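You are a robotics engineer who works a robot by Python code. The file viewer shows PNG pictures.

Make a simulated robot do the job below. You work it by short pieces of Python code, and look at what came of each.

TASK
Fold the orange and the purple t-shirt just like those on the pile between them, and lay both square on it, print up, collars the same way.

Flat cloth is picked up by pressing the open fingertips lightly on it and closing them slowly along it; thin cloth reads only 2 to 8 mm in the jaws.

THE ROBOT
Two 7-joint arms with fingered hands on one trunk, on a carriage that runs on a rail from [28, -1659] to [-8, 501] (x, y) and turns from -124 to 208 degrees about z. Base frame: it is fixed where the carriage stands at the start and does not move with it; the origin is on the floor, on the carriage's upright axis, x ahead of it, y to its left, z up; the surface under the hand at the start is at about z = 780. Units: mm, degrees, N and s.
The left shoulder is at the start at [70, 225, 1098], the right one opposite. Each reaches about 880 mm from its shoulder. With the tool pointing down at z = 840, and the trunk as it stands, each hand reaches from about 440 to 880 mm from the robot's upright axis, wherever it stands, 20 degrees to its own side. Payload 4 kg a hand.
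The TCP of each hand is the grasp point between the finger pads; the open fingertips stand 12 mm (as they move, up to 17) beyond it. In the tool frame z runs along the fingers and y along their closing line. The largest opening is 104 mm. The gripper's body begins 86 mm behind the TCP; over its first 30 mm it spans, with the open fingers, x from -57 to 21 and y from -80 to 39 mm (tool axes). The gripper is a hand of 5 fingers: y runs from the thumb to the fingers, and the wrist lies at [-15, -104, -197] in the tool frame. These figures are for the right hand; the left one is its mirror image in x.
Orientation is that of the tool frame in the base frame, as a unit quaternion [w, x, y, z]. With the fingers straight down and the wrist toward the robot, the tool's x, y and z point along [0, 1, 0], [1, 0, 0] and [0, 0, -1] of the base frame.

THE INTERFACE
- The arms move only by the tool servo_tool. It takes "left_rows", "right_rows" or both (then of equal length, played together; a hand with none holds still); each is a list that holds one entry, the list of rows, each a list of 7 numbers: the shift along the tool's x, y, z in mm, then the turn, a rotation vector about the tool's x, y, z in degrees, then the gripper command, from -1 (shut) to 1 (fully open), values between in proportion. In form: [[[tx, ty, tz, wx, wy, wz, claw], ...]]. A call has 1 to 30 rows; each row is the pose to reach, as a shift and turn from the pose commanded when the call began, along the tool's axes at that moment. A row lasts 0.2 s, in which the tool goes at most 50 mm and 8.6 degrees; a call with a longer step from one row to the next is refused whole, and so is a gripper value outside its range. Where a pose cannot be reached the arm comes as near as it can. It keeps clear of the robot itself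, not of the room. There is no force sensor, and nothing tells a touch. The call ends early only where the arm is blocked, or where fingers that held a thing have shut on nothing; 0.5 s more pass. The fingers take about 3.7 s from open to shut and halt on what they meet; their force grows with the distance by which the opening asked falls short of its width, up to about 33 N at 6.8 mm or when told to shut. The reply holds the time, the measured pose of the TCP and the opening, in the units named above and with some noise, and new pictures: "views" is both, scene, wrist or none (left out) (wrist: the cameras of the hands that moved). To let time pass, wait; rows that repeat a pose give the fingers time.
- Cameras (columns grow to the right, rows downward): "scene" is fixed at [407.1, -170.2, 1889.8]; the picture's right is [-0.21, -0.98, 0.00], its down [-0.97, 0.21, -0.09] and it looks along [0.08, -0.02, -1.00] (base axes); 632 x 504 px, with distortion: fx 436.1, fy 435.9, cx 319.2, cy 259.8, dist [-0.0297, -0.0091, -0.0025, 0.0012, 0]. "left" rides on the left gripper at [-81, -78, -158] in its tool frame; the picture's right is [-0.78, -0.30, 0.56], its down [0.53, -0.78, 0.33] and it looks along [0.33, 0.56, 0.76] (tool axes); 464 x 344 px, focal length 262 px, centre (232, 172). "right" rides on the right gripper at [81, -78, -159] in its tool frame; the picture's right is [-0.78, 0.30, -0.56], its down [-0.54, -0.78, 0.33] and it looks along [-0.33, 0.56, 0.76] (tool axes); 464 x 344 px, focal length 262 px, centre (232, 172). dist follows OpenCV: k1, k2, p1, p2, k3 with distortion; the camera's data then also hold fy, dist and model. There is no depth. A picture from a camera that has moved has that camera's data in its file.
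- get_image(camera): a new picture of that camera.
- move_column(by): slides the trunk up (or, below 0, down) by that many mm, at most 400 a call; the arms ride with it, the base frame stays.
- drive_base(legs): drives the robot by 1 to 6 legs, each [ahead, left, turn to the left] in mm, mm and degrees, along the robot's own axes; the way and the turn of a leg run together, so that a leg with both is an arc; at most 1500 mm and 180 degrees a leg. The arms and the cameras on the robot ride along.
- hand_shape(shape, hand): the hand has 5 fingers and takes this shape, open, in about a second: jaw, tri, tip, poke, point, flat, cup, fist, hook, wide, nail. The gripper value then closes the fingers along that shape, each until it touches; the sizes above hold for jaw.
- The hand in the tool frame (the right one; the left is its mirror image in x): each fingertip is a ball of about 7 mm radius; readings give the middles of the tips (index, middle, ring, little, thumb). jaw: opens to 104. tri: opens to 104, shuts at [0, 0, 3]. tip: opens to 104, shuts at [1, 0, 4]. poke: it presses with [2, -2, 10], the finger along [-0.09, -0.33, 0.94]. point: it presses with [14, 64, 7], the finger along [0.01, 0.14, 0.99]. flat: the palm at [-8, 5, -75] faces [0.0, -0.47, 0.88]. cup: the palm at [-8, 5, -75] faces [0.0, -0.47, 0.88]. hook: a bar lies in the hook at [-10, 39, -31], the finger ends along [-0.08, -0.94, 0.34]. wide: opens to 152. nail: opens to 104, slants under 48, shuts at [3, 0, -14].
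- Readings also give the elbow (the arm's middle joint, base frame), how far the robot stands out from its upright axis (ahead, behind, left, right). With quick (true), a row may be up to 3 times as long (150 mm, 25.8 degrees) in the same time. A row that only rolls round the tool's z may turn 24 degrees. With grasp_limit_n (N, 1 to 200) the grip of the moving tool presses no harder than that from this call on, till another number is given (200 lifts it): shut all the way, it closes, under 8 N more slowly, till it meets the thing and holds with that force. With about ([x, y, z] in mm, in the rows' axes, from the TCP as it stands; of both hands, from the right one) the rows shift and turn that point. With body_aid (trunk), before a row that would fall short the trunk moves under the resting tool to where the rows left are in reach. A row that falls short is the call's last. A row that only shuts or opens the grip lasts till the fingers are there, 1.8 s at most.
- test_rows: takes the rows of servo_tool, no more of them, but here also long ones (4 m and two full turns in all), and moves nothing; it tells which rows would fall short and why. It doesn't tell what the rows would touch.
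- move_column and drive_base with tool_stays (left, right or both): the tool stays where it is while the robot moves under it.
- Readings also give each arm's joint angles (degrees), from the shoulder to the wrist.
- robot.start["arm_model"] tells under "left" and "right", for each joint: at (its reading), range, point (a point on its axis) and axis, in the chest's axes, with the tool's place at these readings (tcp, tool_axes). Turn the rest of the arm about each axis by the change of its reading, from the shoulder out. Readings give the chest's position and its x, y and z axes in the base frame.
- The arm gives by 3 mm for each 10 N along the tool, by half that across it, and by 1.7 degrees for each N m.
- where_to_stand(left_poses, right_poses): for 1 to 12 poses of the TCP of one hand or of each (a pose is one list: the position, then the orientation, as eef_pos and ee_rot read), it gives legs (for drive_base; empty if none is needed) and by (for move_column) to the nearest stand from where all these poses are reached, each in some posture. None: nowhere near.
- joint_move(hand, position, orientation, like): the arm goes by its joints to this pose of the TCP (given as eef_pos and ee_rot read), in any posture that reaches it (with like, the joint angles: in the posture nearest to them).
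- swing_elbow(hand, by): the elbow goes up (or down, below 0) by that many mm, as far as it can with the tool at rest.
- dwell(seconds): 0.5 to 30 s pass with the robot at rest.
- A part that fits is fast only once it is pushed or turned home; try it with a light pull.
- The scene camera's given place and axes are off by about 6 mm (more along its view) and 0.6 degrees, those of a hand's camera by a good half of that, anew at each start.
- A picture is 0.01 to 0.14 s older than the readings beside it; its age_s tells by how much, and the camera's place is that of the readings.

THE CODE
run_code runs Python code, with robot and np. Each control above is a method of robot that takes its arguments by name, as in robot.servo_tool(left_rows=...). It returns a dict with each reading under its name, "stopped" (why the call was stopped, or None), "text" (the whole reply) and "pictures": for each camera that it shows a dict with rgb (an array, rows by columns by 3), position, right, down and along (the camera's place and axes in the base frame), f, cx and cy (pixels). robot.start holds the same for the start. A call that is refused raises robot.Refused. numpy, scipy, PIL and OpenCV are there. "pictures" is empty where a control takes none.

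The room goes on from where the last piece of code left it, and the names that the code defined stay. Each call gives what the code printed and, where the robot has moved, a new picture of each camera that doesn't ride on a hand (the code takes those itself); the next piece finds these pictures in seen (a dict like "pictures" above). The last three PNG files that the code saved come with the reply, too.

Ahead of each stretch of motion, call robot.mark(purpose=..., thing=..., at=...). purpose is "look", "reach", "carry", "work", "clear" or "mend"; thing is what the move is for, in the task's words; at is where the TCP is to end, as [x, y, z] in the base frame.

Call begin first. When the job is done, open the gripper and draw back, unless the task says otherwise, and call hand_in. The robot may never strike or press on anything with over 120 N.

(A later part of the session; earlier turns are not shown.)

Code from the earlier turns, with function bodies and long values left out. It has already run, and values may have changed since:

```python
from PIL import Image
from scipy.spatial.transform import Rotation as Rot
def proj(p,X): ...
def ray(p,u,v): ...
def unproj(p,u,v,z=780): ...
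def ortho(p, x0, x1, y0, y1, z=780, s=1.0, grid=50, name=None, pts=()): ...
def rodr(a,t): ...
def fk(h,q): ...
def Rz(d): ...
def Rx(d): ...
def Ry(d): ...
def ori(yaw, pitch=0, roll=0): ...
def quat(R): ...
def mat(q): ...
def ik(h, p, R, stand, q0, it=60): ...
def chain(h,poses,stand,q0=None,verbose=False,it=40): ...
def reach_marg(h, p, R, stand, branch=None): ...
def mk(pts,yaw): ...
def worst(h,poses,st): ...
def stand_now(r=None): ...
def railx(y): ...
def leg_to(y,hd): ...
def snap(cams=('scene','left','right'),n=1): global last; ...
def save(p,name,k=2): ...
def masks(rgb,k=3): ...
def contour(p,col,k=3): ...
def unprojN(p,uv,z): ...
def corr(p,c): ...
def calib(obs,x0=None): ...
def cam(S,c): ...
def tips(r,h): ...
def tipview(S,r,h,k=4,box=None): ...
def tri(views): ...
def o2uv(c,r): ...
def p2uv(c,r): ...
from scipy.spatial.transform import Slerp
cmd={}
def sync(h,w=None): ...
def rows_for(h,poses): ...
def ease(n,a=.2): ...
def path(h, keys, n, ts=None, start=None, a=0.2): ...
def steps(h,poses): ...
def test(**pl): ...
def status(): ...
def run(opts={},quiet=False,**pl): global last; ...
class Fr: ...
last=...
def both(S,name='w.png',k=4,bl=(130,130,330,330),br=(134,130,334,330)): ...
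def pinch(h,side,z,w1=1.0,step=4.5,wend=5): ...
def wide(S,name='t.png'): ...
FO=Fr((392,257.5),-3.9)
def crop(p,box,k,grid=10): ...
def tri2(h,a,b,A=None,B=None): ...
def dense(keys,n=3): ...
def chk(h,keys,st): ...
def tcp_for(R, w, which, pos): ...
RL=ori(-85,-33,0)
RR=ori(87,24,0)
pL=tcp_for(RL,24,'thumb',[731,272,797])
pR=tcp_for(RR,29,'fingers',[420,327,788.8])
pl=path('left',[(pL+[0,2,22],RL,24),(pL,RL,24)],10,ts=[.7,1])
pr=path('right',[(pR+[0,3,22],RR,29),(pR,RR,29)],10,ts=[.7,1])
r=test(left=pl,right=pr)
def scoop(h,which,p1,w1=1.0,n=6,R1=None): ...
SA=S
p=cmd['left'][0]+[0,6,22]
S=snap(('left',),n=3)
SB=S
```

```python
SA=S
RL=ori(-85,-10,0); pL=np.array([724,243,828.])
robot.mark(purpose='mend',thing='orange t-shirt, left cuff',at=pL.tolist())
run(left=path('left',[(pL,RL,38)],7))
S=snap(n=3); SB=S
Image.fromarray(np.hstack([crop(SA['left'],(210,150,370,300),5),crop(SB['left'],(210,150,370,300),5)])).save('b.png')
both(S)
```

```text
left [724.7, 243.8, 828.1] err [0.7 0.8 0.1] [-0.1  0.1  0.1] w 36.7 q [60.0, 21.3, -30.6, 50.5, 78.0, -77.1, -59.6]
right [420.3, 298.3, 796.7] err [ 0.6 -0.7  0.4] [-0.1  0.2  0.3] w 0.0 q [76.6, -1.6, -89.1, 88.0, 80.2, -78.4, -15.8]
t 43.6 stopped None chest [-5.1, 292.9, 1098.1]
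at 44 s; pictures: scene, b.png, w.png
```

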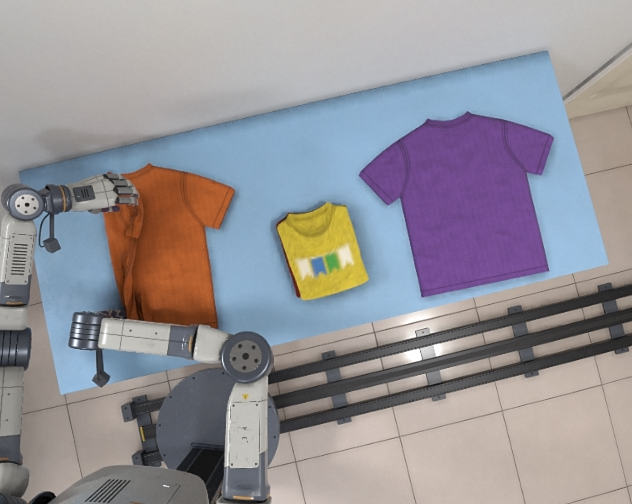

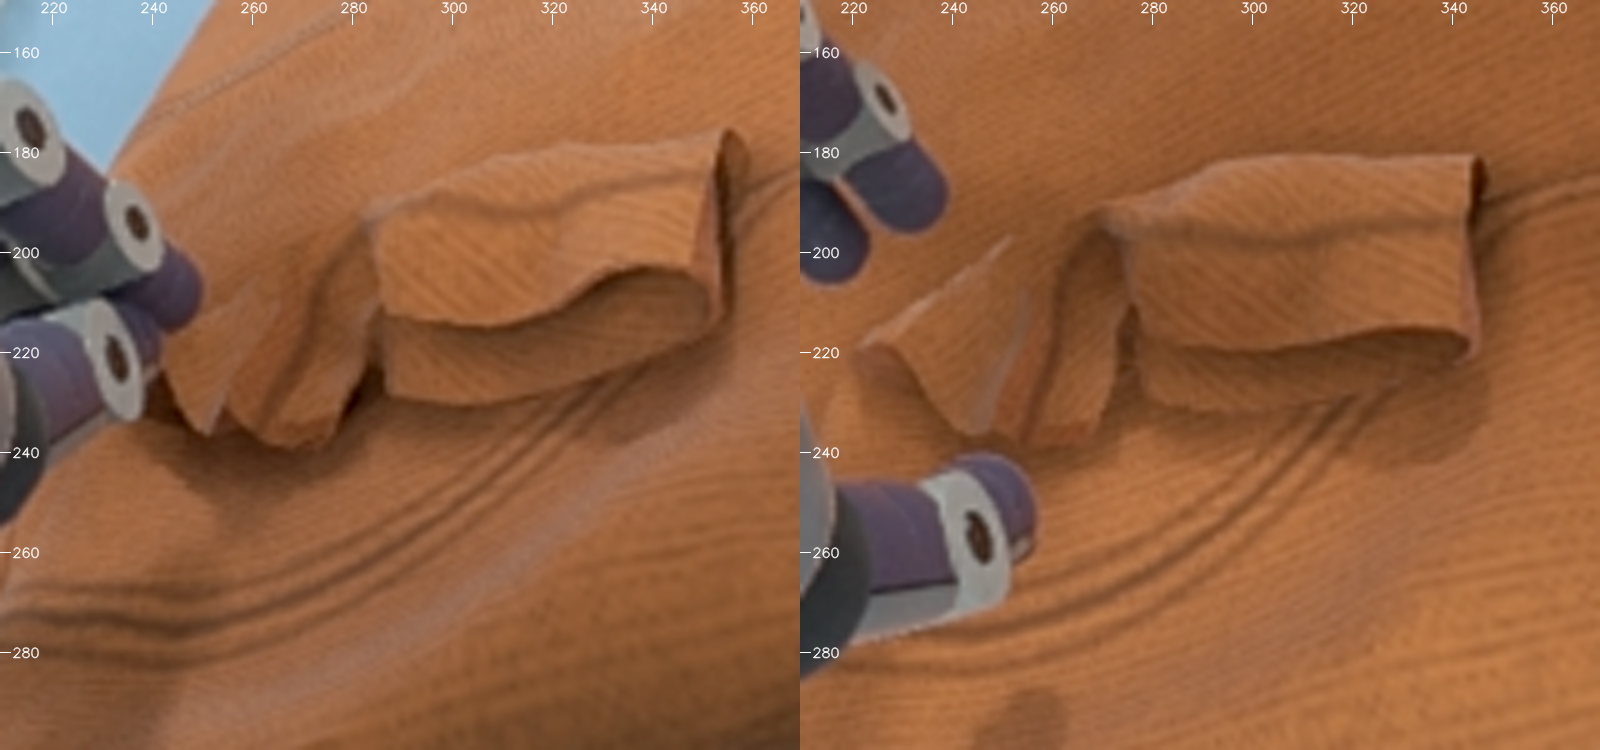

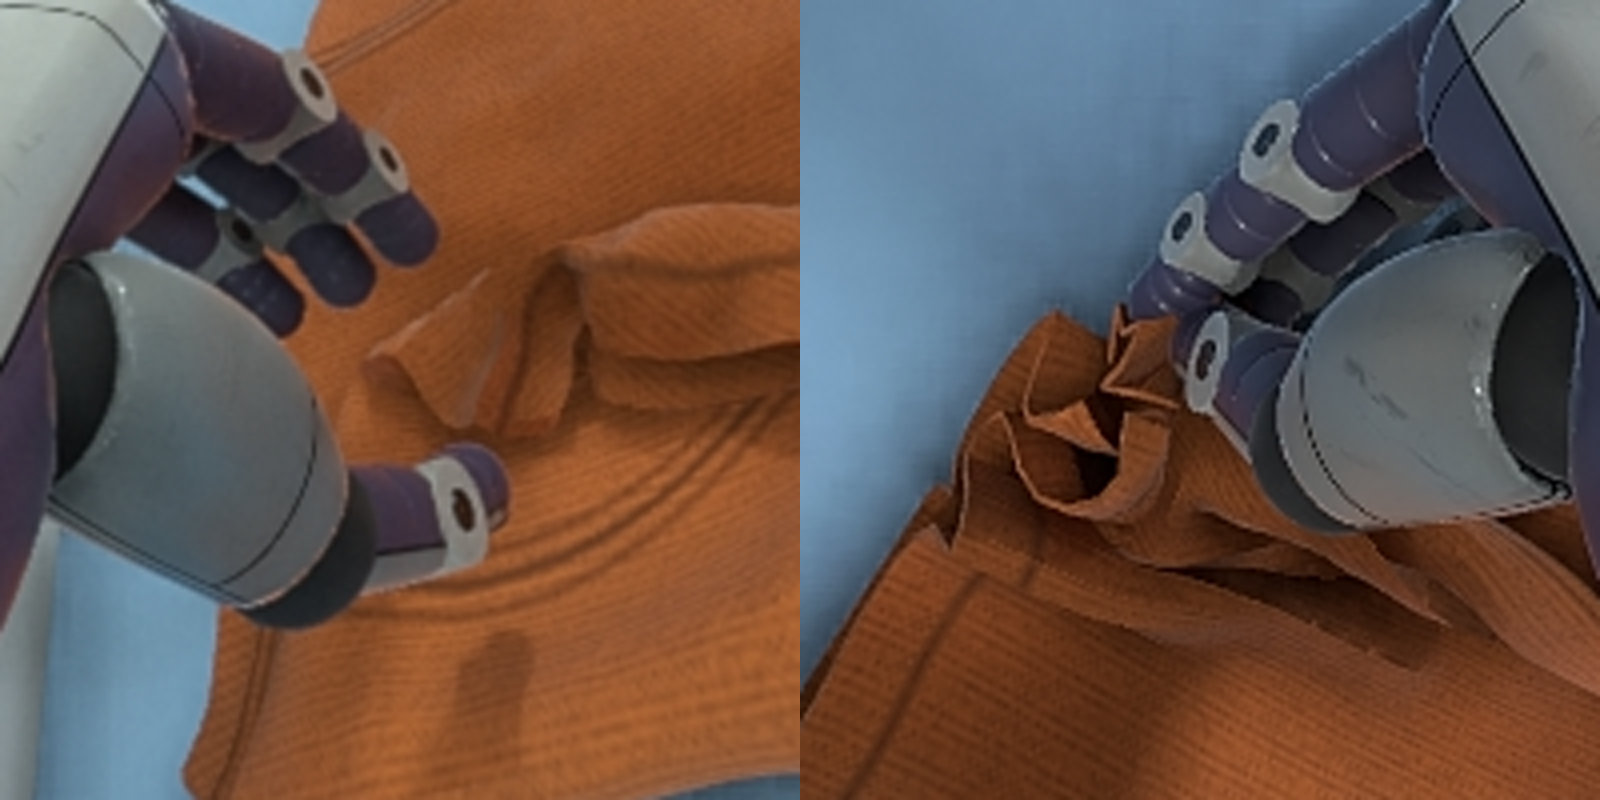

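```python
for n,a,b in [('top edge kink',(251,236),(244.5,236)),('tip',(276,237),(267.5,237)),('seam end',(262,236),(254,238)),('notch',(285.5,213),(275.5,211)),('apex kink',(283,192.5),(271,191.5)),('ridge end',(260,206),(251.5,197)),('low corner',(352,213),(344,220)),('apex low',(355,175.5),(344,180.5)),('bottom layer',(287.5,227.5),(278,227))]:
    print(n,tri2('left',a,b))
ortho(cam(S,'left'),640,800,170,330,z=800,s=5,name='o.png',pts=tips(last,'left'),grid=20);
```

```text
top edge kink (array([732.7, 245.8, 798.2]), np.float64(1.1))
tip (array([714.4, 251.3, 791.2]), np.float64(1.3))
seam end (array([723.5, 250.4, 797.1]), np.float64(1.5))
notch (array([701. , 235.1, 795.4]), np.float64(1.0))
apex kink (array([696. , 223.1, 806. ]), np.float64(0.6))
ridge end (array([721. , 214.3, 799.4]), np.float64(7.2))
low corner (array([654.4, 263.7, 793.4]), np.float64(0.4))
apex low (array([642. , 240.2, 801.3]), np.float64(0.1))
bottom layer (array([703.4, 246.9, 791.2]), np.float64(0.8))
at 44 s; pictures: o.png
```

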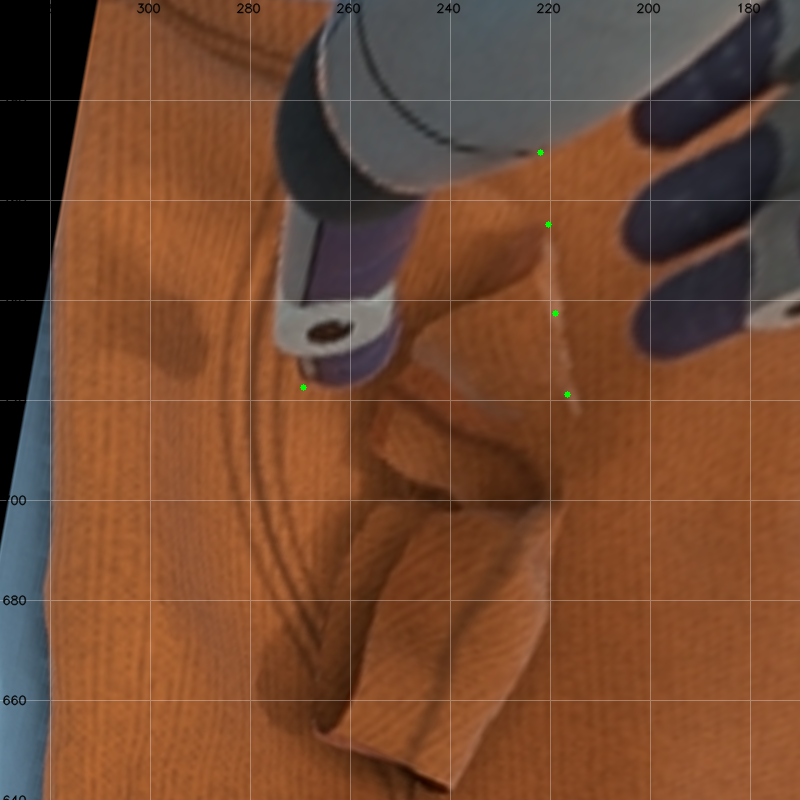

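```python
RL=ori(-85,-6,0); pL=tcp_for(RL,27,'thumb',[724.5,259.5,792.8]); print(pL)
robot.mark(purpose='mend',thing='orange t-shirt, left cuff',at=pL.tolist())
run(left=path('left',[(pL,RL,27)],6)); print(np.round(tips(last,'left'),1))
S0=snap(('left',),n=2)
run(left=scoop('left','thumb',[725.5,246,792.3],w1=2.0,n=6,R1=ori(-85,-10,0)))
print(last['left_fingertips'])
S=snap(('left',),n=2)
Image.fromarray(np.hstack([crop(S0['left'],(170,150,330,300),5),crop(S['left'],(170,150,330,300),5)])).save('b.png')
```

```text
[726.24684119 239.53351381 798.22475575]
left [726.5, 240.2, 798.1] err [ 0.3  0.7 -0.1] [-0.2  0.1  0. ] w 27.5 q [60.7, 19.1, -32.9, 45.8, 75.3, -75.9, -61.2]
right [420.4, 298.3, 796.7] err [ 0.7 -0.7  0.4] [-0.1  0.2  0.3] w 0.0 q [76.6, -1.6, -89.1, 88.1, 80.2, -78.4, -15.8]
t 45.0 stopped None chest [-5.0, 293.0, 1098.1]
[[722.2 219.5 795.9]
 [739.4 220.1 797.5]
 [756.1 221.9 799.4]
 [770.8 222.1 811.9]
 [725.  261.1 793.1]]
left [726.6, 239.5, 796.7] err [ 0.4  1.3 -0.3] [-0.1 -0.4  0.2] w 4.6 q [58.6, 19.8, -30.6, 47.1, 77.4, -74.4, -63.3]
right [420.3, 298.3, 796.7] err [ 0.6 -0.7  0.4] [-0.1  0.2  0.3] w 0.0 q [76.6, -1.6, -89.1, 88.1, 80.2, -78.4, -15.8]
t 46.9 stopped None chest [-5.2, 293.0, 1098.1]
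[[-8.5, 11.7, 5.8], [11.4, 10.2, 3.7], [28.1, 3.3, 1.6], [42.6, 7.1, -12.0], [-0.8, 3.5, -2.5]]
at 47 s; pictures: scene, b.png
```

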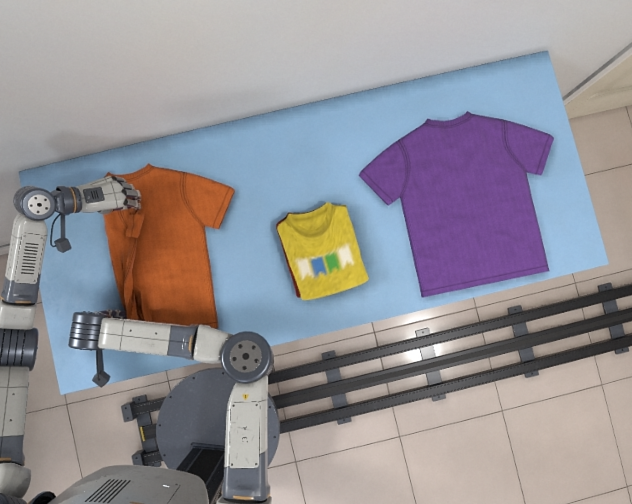

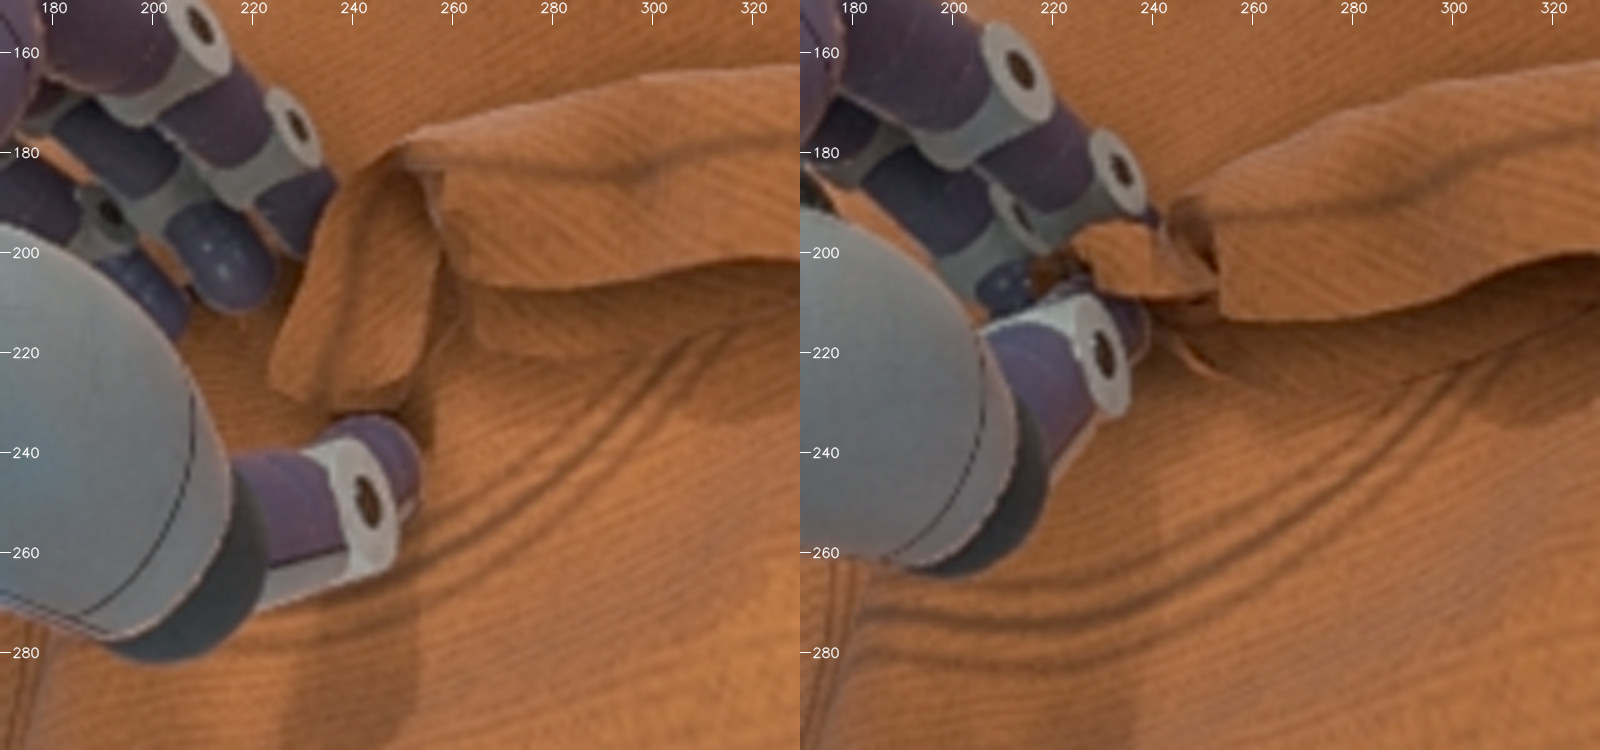

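```python
aL=FO(334,20,945); aR=FO(18,36,872)
pl=path('left',[(aL,ori(-83,-8,12),None)],12); pr=path('right',[(aR,ori(85,0),None)],12)
robot.mark(purpose='work',thing='orange t-shirt, turn the body over onto its right side flap',at=aL.tolist())
run(left=pl,right=pr)
S=snap(n=2); wide(S)
ortho(cam(S,'scene'),350,910,-60,560,z=783,s=1.8,name='o.png',pts=[last['left_eef_pos'],last['right_eef_pos']]);
```

```text
left [726.5, 256.1, 944.2] err [-0.1  1.4 -0.8] [-0.2  0.1 -0.2] w 1.1 q [64.3, 27.7, -32.2, 69.6, 72.2, -78.5, -46.2]
right [413.6, 292.4, 872.4] err [1.2 0.2 0.4] [-0.1  0.  -0. ] w 0.0 q [72.2, 12.8, -75.5, 102.1, 86.0, -68.1, -18.3]
t 50.0 stopped None chest [-5.0, 293.0, 1098.6]
at 51 s; pictures: scene, t.png, o.png
```

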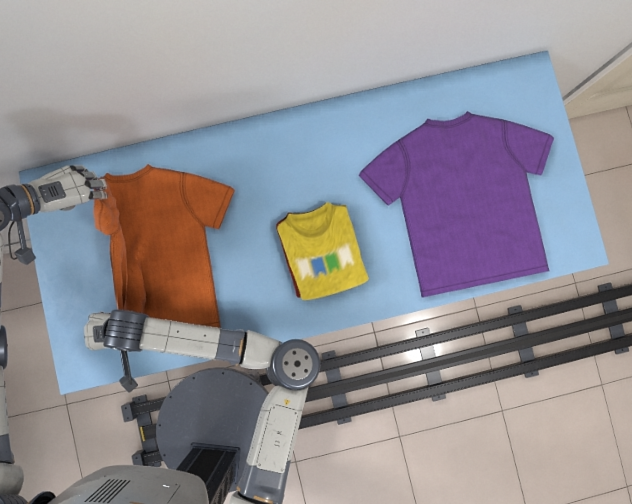

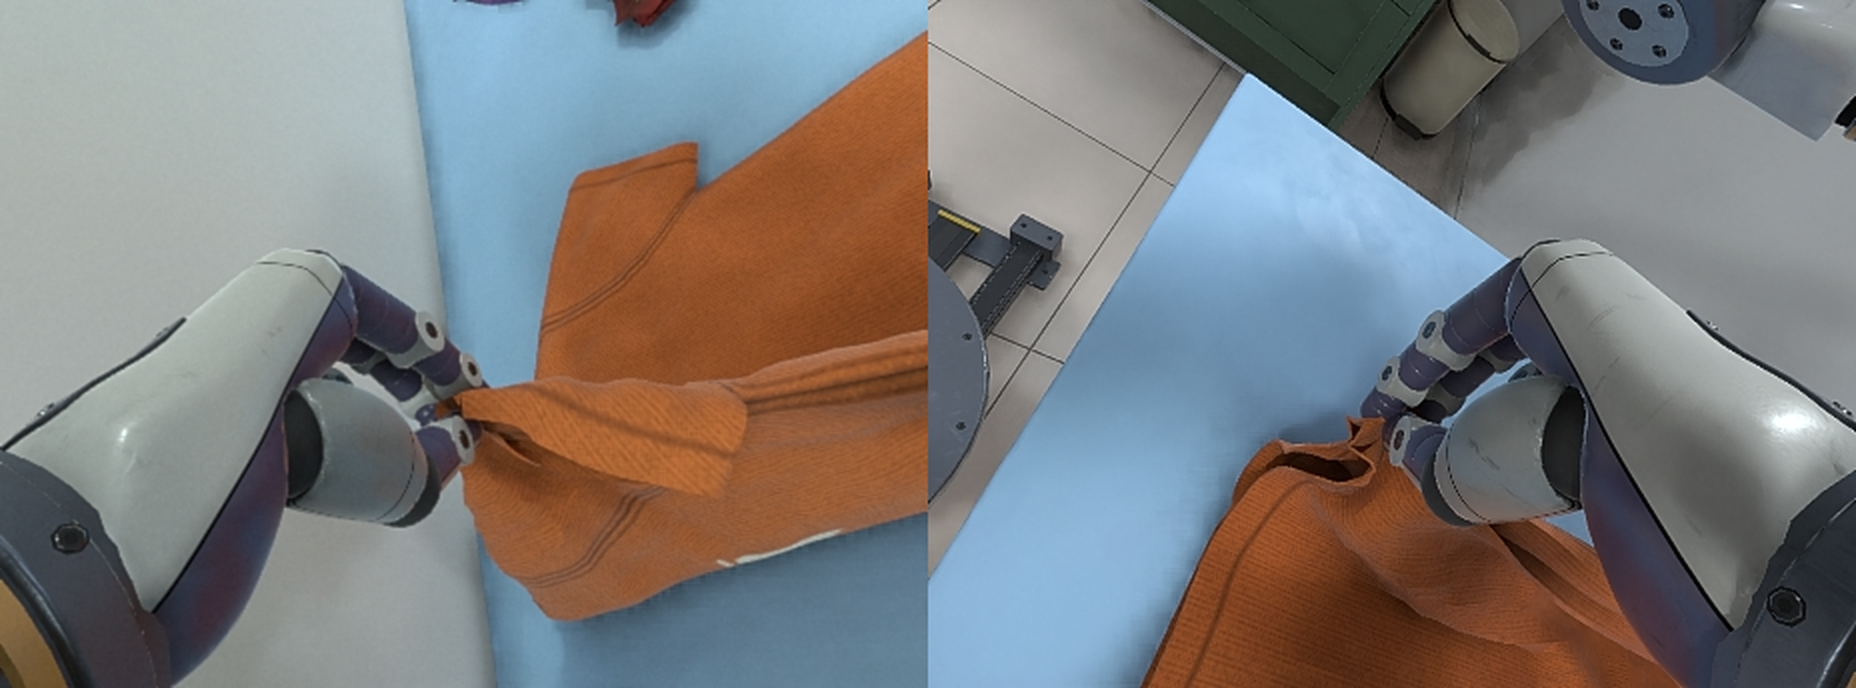

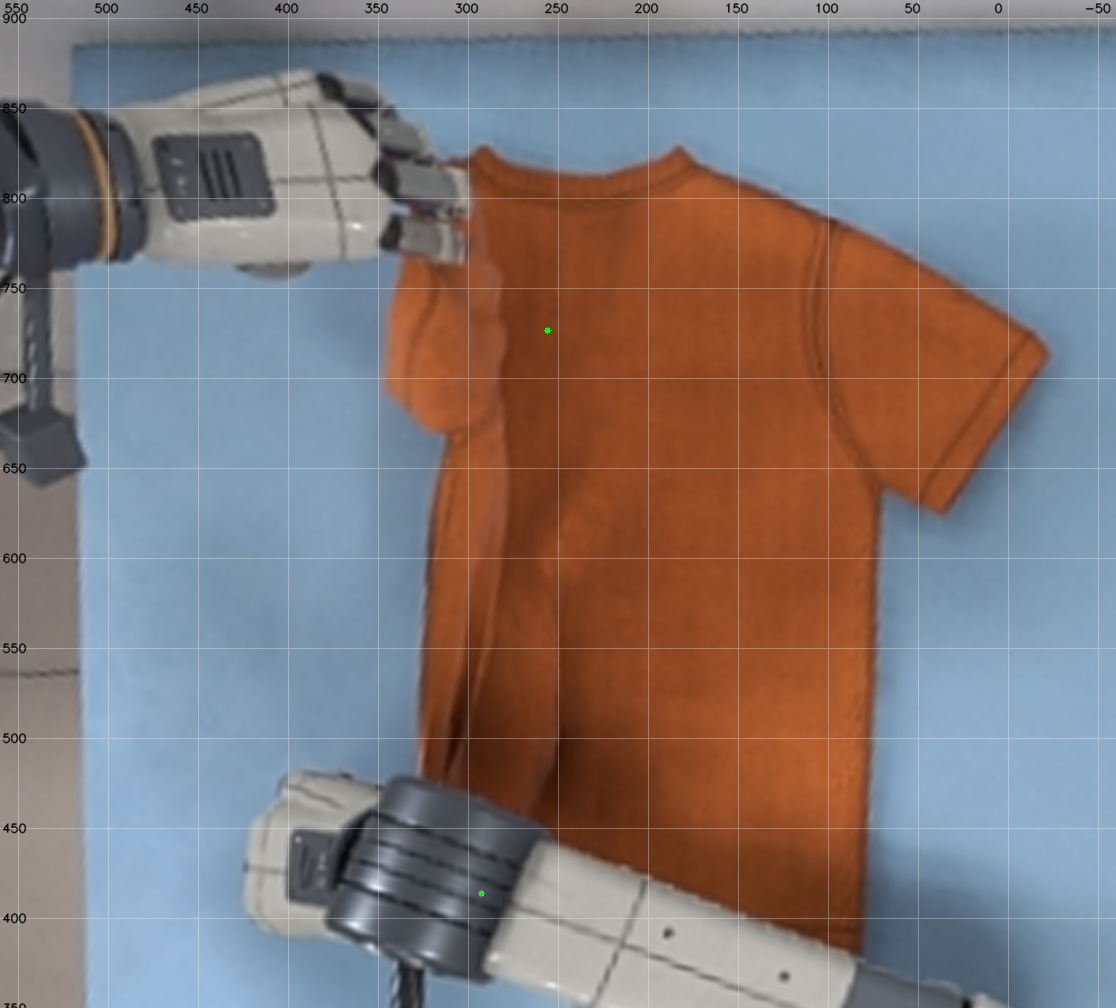

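```python
aL=FO(338,32,1100); aR=FO(16,32,1016)
pl=path('left',[(aL,ori(-82,-8,24),None)],14); pr=path('right',[(aR,ori(82,-15),None)],14)
r=test(left=pl,right=pr)
if 'short' not in r['text']:
    robot.mark(purpose='work',thing='orange t-shirt, turn the body over onto its right side flap',at=aL.tolist())
    run(left=pl,right=pr)
    S=snap(n=2); wide(S)
    ortho(cam(S,'scene'),350,910,-60,560,z=783,s=1.8,name='o.png',pts=[last['left_eef_pos'],last['right_eef_pos']]);
```

```text
left steps (np.float64(13.0), np.float64(1.0))
right steps (np.float64(12.0), np.float64(1.3))
every row is in reach
left fingertips at the last pose, as now bent (base frame): [[727.0, 254.0, 1093.0], [743.0, 261.0, 1102.0], [757.0, 271.0, 1111.0], [764.0, 273.0, 1128.0], [731.0, 265.0, 1102.0]]
right fingertips at the last pose, as now bent (base frame): [[406.0, 296.0, 1014.0], [425.0, 298.0, 1014.0], [439.0, 286.0, 1017.0], [454.0, 281.0, 1029.0], [414.0, 289.0, 1018.0]]
left [731.1, 267.9, 1100.0] err [-0.3  1.5  0. ] [-0.3  0.  -0.1] w 1.1 q [79.2, 28.8, -33.4, 73.0, 68.6, -83.9, -40.9]
right [411.3, 288.5, 1016.3] err [1.2 0.2 0.3] [0.2 0.2 0.1] w 0.0 q [77.3, 17.0, -60.9, 106.3, 97.5, -66.7, -14.2]
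t 53.9 stopped None chest [-4.9, 292.9, 1096.9]
at 55 s; pictures: scene, t.png, o.png
```

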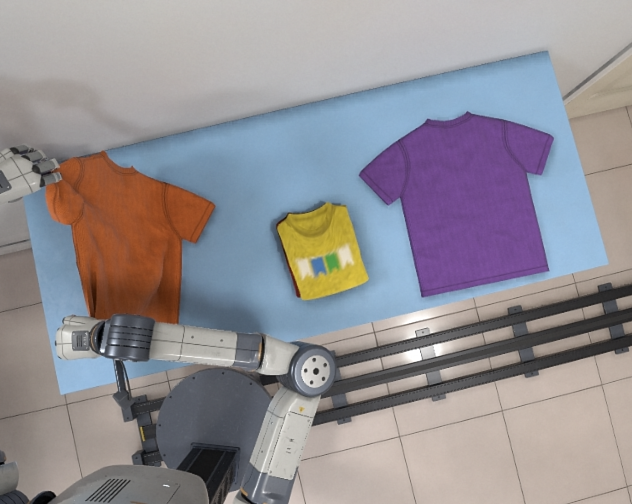

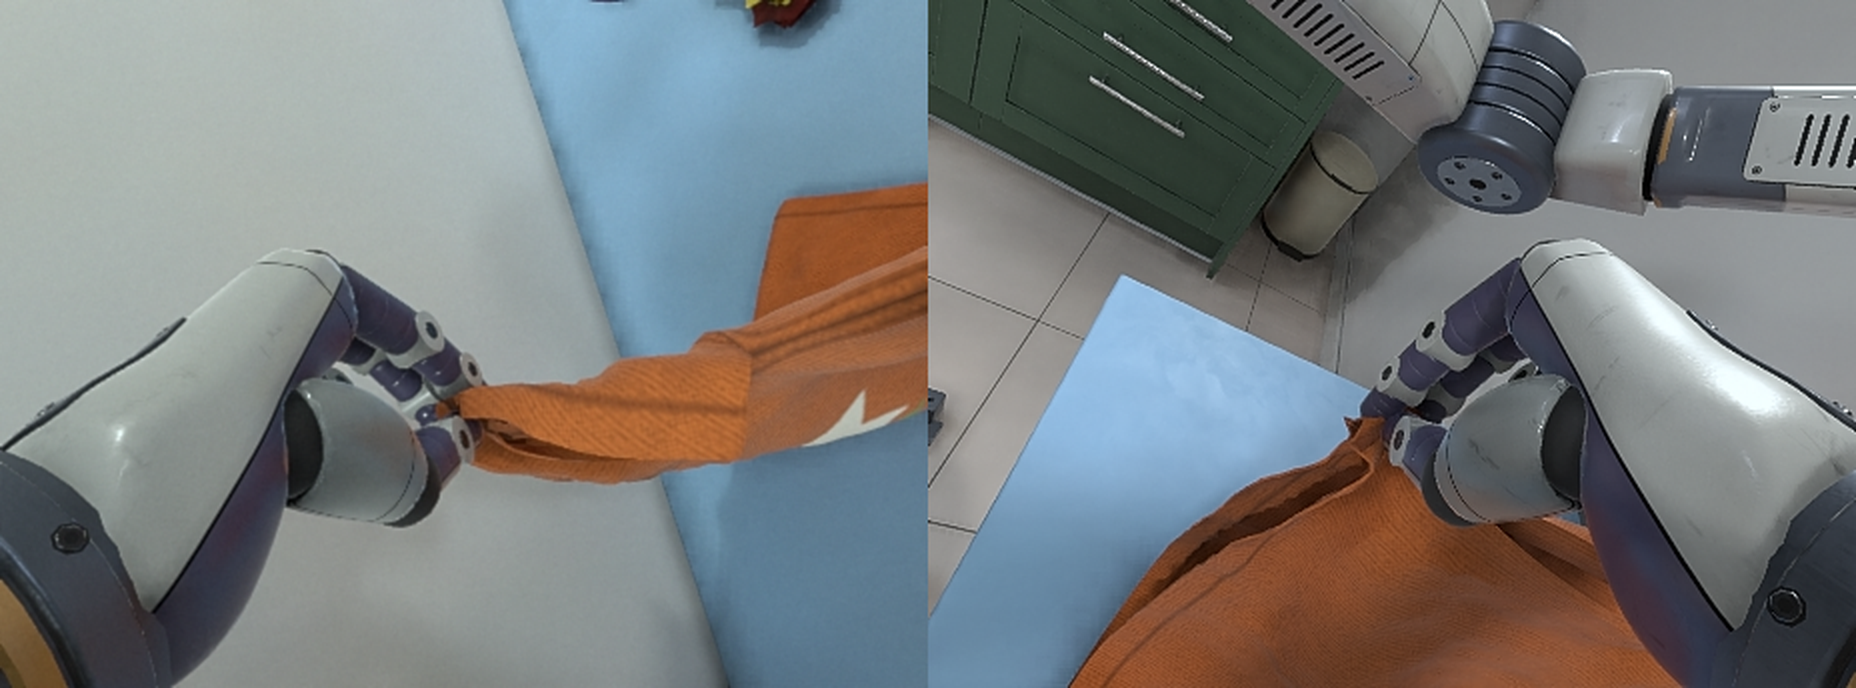

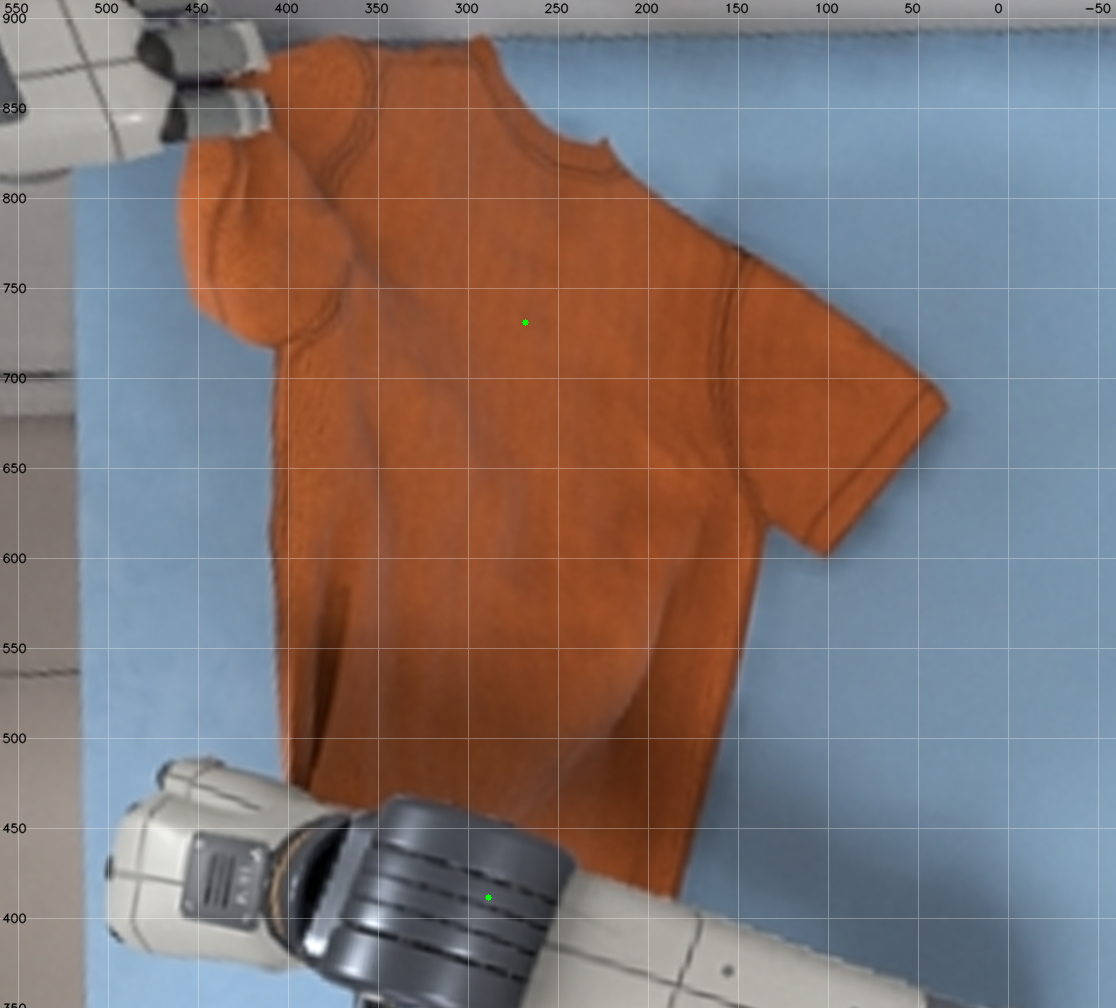

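```python
aL=np.array([730,388,1100.]); aR=np.array([414,316,1014.])
pl=path('left',[(aL,ori(-82,-8,24),None)],9); pr=path('right',[(aR,None,None)],9)
r=test(left=pl,right=pr)
if 'short' not in r['text']:
    robot.mark(purpose='work',thing='orange t-shirt, square the flap and turn the body over',at=aL.tolist())
    run(left=pl,right=pr)
    S=snap(n=2); wide(S)
    ortho(cam(S,'scene'),330,910,0,620,z=783,s=1.8,name='o.png',pts=[last['left_eef_pos'],last['right_eef_pos']]);
```

```text
left steps (np.float64(15.8), np.float64(0.0))
right steps (np.float64(3.6), np.float64(0.0))
every row is in reach
left fingertips at the last pose, as now bent (base frame): [[726.0, 376.0, 1093.0], [742.0, 382.0, 1102.0], [756.0, 393.0, 1111.0], [763.0, 394.0, 1128.0], [729.0, 387.0, 1102.0]]
right fingertips at the last pose, as now bent (base frame): [[410.0, 324.0, 1012.0], [429.0, 325.0, 1012.0], [443.0, 313.0, 1015.0], [458.0, 309.0, 1027.0], [418.0, 317.0, 1016.0]]
left [730.1, 389.3, 1099.4] err [ 0.1  1.3 -0.6] [-0.4  0.2 -0.2] w 1.1 q [75.0, 41.1, -26.2, 75.9, 76.4, -88.7, -49.0]
right [414.9, 316.4, 1014.3] err [0.9 0.4 0.3] [0.2 0.2 0.1] w 0.0 q [78.0, 12.9, -62.5, 104.3, 95.0, -65.5, -12.3]
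t 57.0 stopped None chest [-5.0, 293.0, 1096.9]
at 58 s; pictures: scene, t.png, o.png
```

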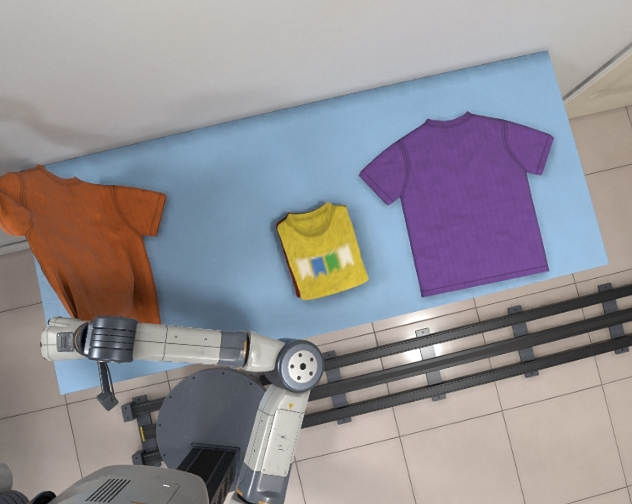

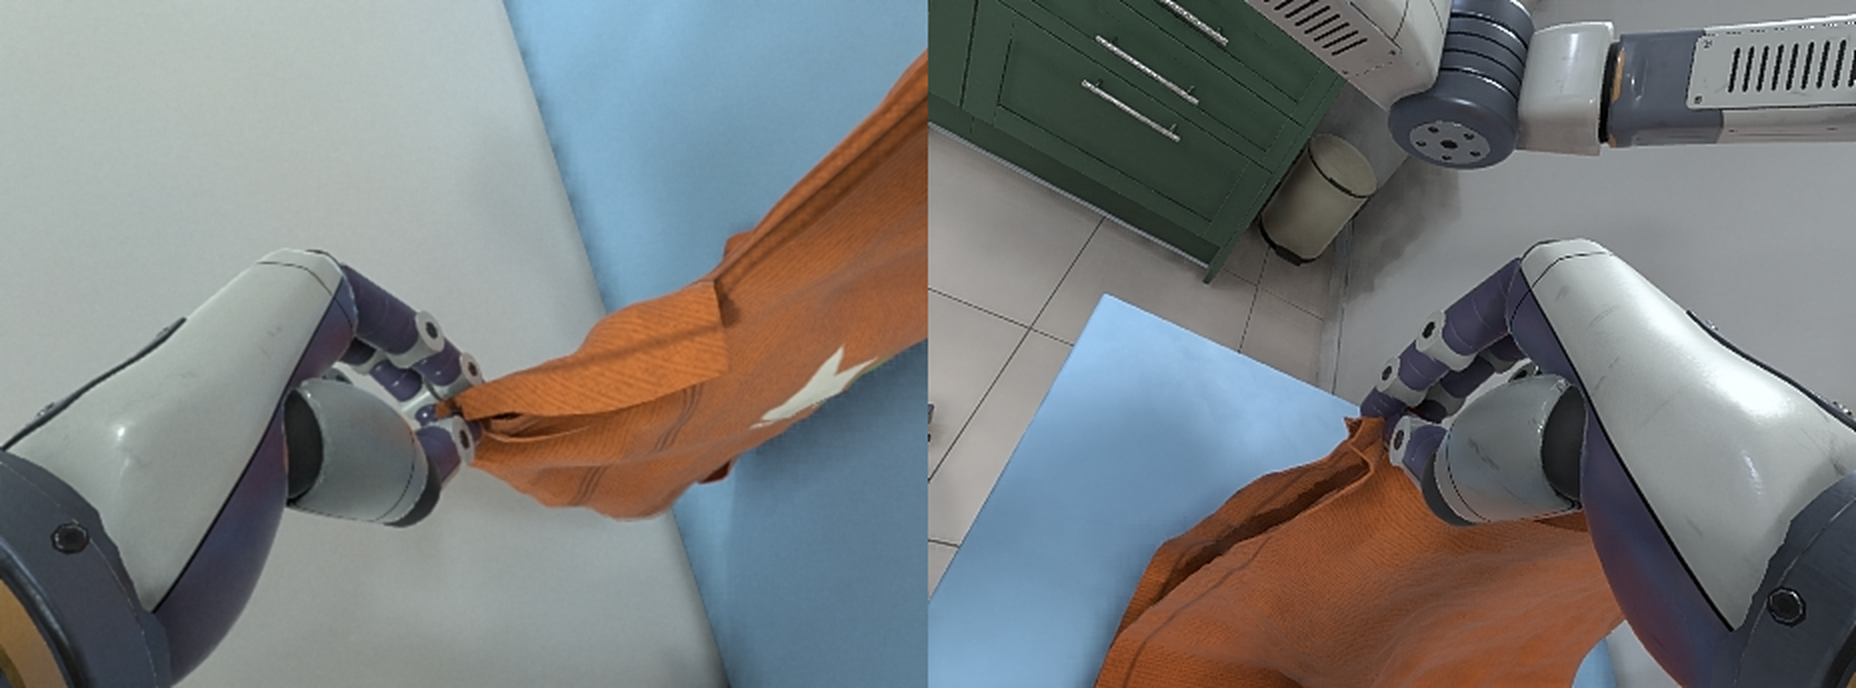

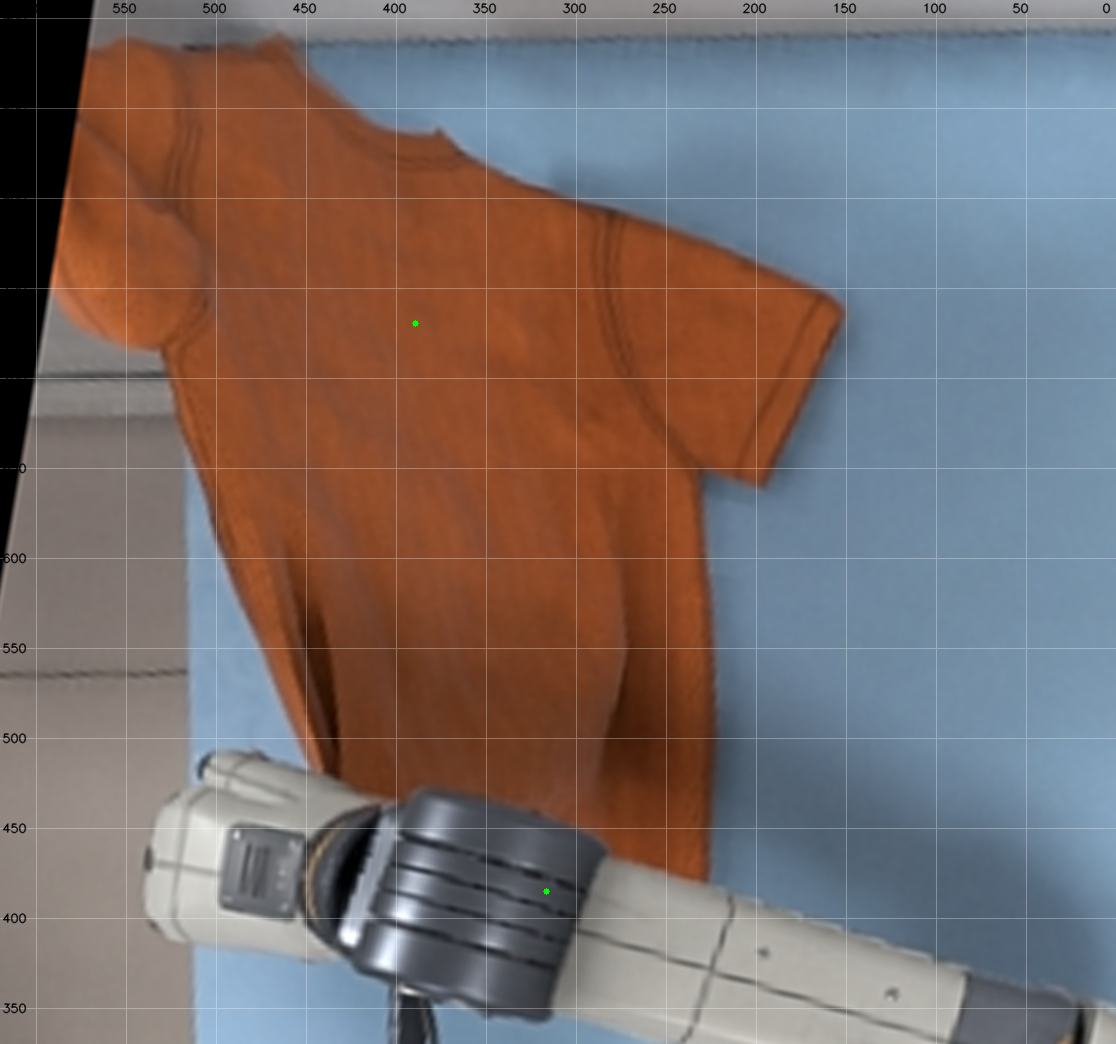

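```python
FB=Fr((379,392),3)
print(FB.inv(cmd['left'][0]),FB.inv(cmd['right'][0]))
def kL(d,H,a): return (FB(340-5*d/320,-90-d,782+H),a)
def kR(d,H,a): return (FB(26-10*d/238,-90-d,782+H),a)
KL=[(cmd['left'][0],(-82,-8,24)),kL(0,318,(-80,-2,24)),kL(45,296,(-78,2,24)),kL(130,212,(-75,6,22)),kL(215,125,(-72,10,20)),kL(275,62,(-70,14,18)),kL(320,24,(-70,16,16))]
KR=[(cmd['right'][0],(82,-15,0)),kR(0,232,(82,-16,0)),kR(42,210,(82,-18,0)),kR(125,128,(82,-22,0)),kR(200,52,(82,-26,0)),kR(226,28,(82,-28,0)),kR(236,22,(82,-28,0))]
for hd in [-18,-22,-26,-30]:
    print(hd,[(y,chk('left',KL,(0,y,hd,1098)),chk('right',KR,(0,y,hd,1098))) for y in [160,190,220,250,293]])
```

```text
[350.30962287 -22.36443878] [ 30.97450104 -77.72760311]
-18 [(160, 26, 16), (190, 19, 19), (220, -8, 22), (250, -85, 25), (293, -49, 30)]
-22 [(160, 26, 13), (190, 27, 16), (220, 21, 19), (250, -9, 22), (293, -117, 26)]
-26 [(160, 26, 10), (190, 27, 13), (220, 28, 15), (250, 20, 18), (293, -100, 23)]
-30 [(160, 27, 6), (190, 28, 10), (220, 29, 13), (250, 29, 15), (293, -3, 19)]
at 58 s; pictures: none, as the robot has not moved
```

```python
robot.mark(purpose='work',thing='orange t-shirt, turn the body over onto its right side flap',at=KL[-1][0].tolist())
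last=robot.drive_base(legs=[leg_to(215,-23)],tool_stays='both'); status(); sync('left'); sync('right')
ts=[.10,.22,.44,.66,.84,1]
pl=path('left',[(p,ori(*a),None) for p,a in KL[1:]],26,ts=ts,a=.15); pr=path('right',[(p,ori(*a),None) for p,a in KR[1:]],26,ts=ts,a=.15)
print([round(np.linalg.norm(a[0]-b[0])) for a,b in zip(pl,pr)])
r=test(left=pl,right=pr)
if 'short' not in r['text']:
    run(left=pl,right=pr)
S=snap(n=2); wide(S)
ortho(cam(S,'scene'),330,910,-120,500,z=783,s=1.8,name='o.png',pts=[last['left_eef_pos'],last['right_eef_pos']]);
```

```text
left [729.3, 390.6, 1099.5] err [-0.7  2.6 -0.5] [-0.2  0.1 -0.2] w 1.1 q [68.0, 56.0, -17.2, 77.8, 83.5, -92.2, -54.7]
right [414.7, 316.9, 1014.3] err [0.7 0.9 0.3] [ 0.2  0.1 -0.2] w 0.0 q [80.9, -4.2, -67.4, 94.1, 91.0, -62.1, -10.4]
t 61.1 stopped None chest [-4.0, 216.1, 1097.5]
[332, 329, 326, 325, 326, 326, 327, 327, 328, 328, 328, 328, 329, 329, 329, 328, 327, 326, 325, 325, 325, 325, 327, 328, 329, 330]
left steps (np.float64(24.8), np.float64(2.5))
right steps (np.float64(24.4), np.float64(0.8))
every row is in reach
left fingertips at the last pose, as now bent (base frame): [[732.0, -10.0, 795.0], [748.0, -3.0, 803.0], [762.0, 7.0, 812.0], [773.0, 4.0, 827.0], [736.0, -2.0, 807.0]]
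right fingertips at the last pose, as now bent (base frame): [[407.0, 76.0, 804.0], [426.0, 77.0, 805.0], [440.0, 65.0, 805.0], [454.0, 58.0, 817.0], [415.0, 68.0, 806.0]]
left [735.2, 0.2, 805.9] err [ 0.2  0.1 -0.1] [-0.  -0.4 -0.1] w 0.9 q [74.0, -1.0, -49.7, 28.3, 44.0, -67.7, -31.8]
right [412.0, 66.8, 804.0] err [-0.1 -0.5  0. ] [-0.2 -0.1 -0.1] w 0.0 q [47.2, 32.1, -59.8, 96.2, 111.1, -60.4, -65.4]
t 67.3 stopped None chest [-4.1, 215.9, 1097.9]
at 67 s; pictures: scene, t.png, o.png
```

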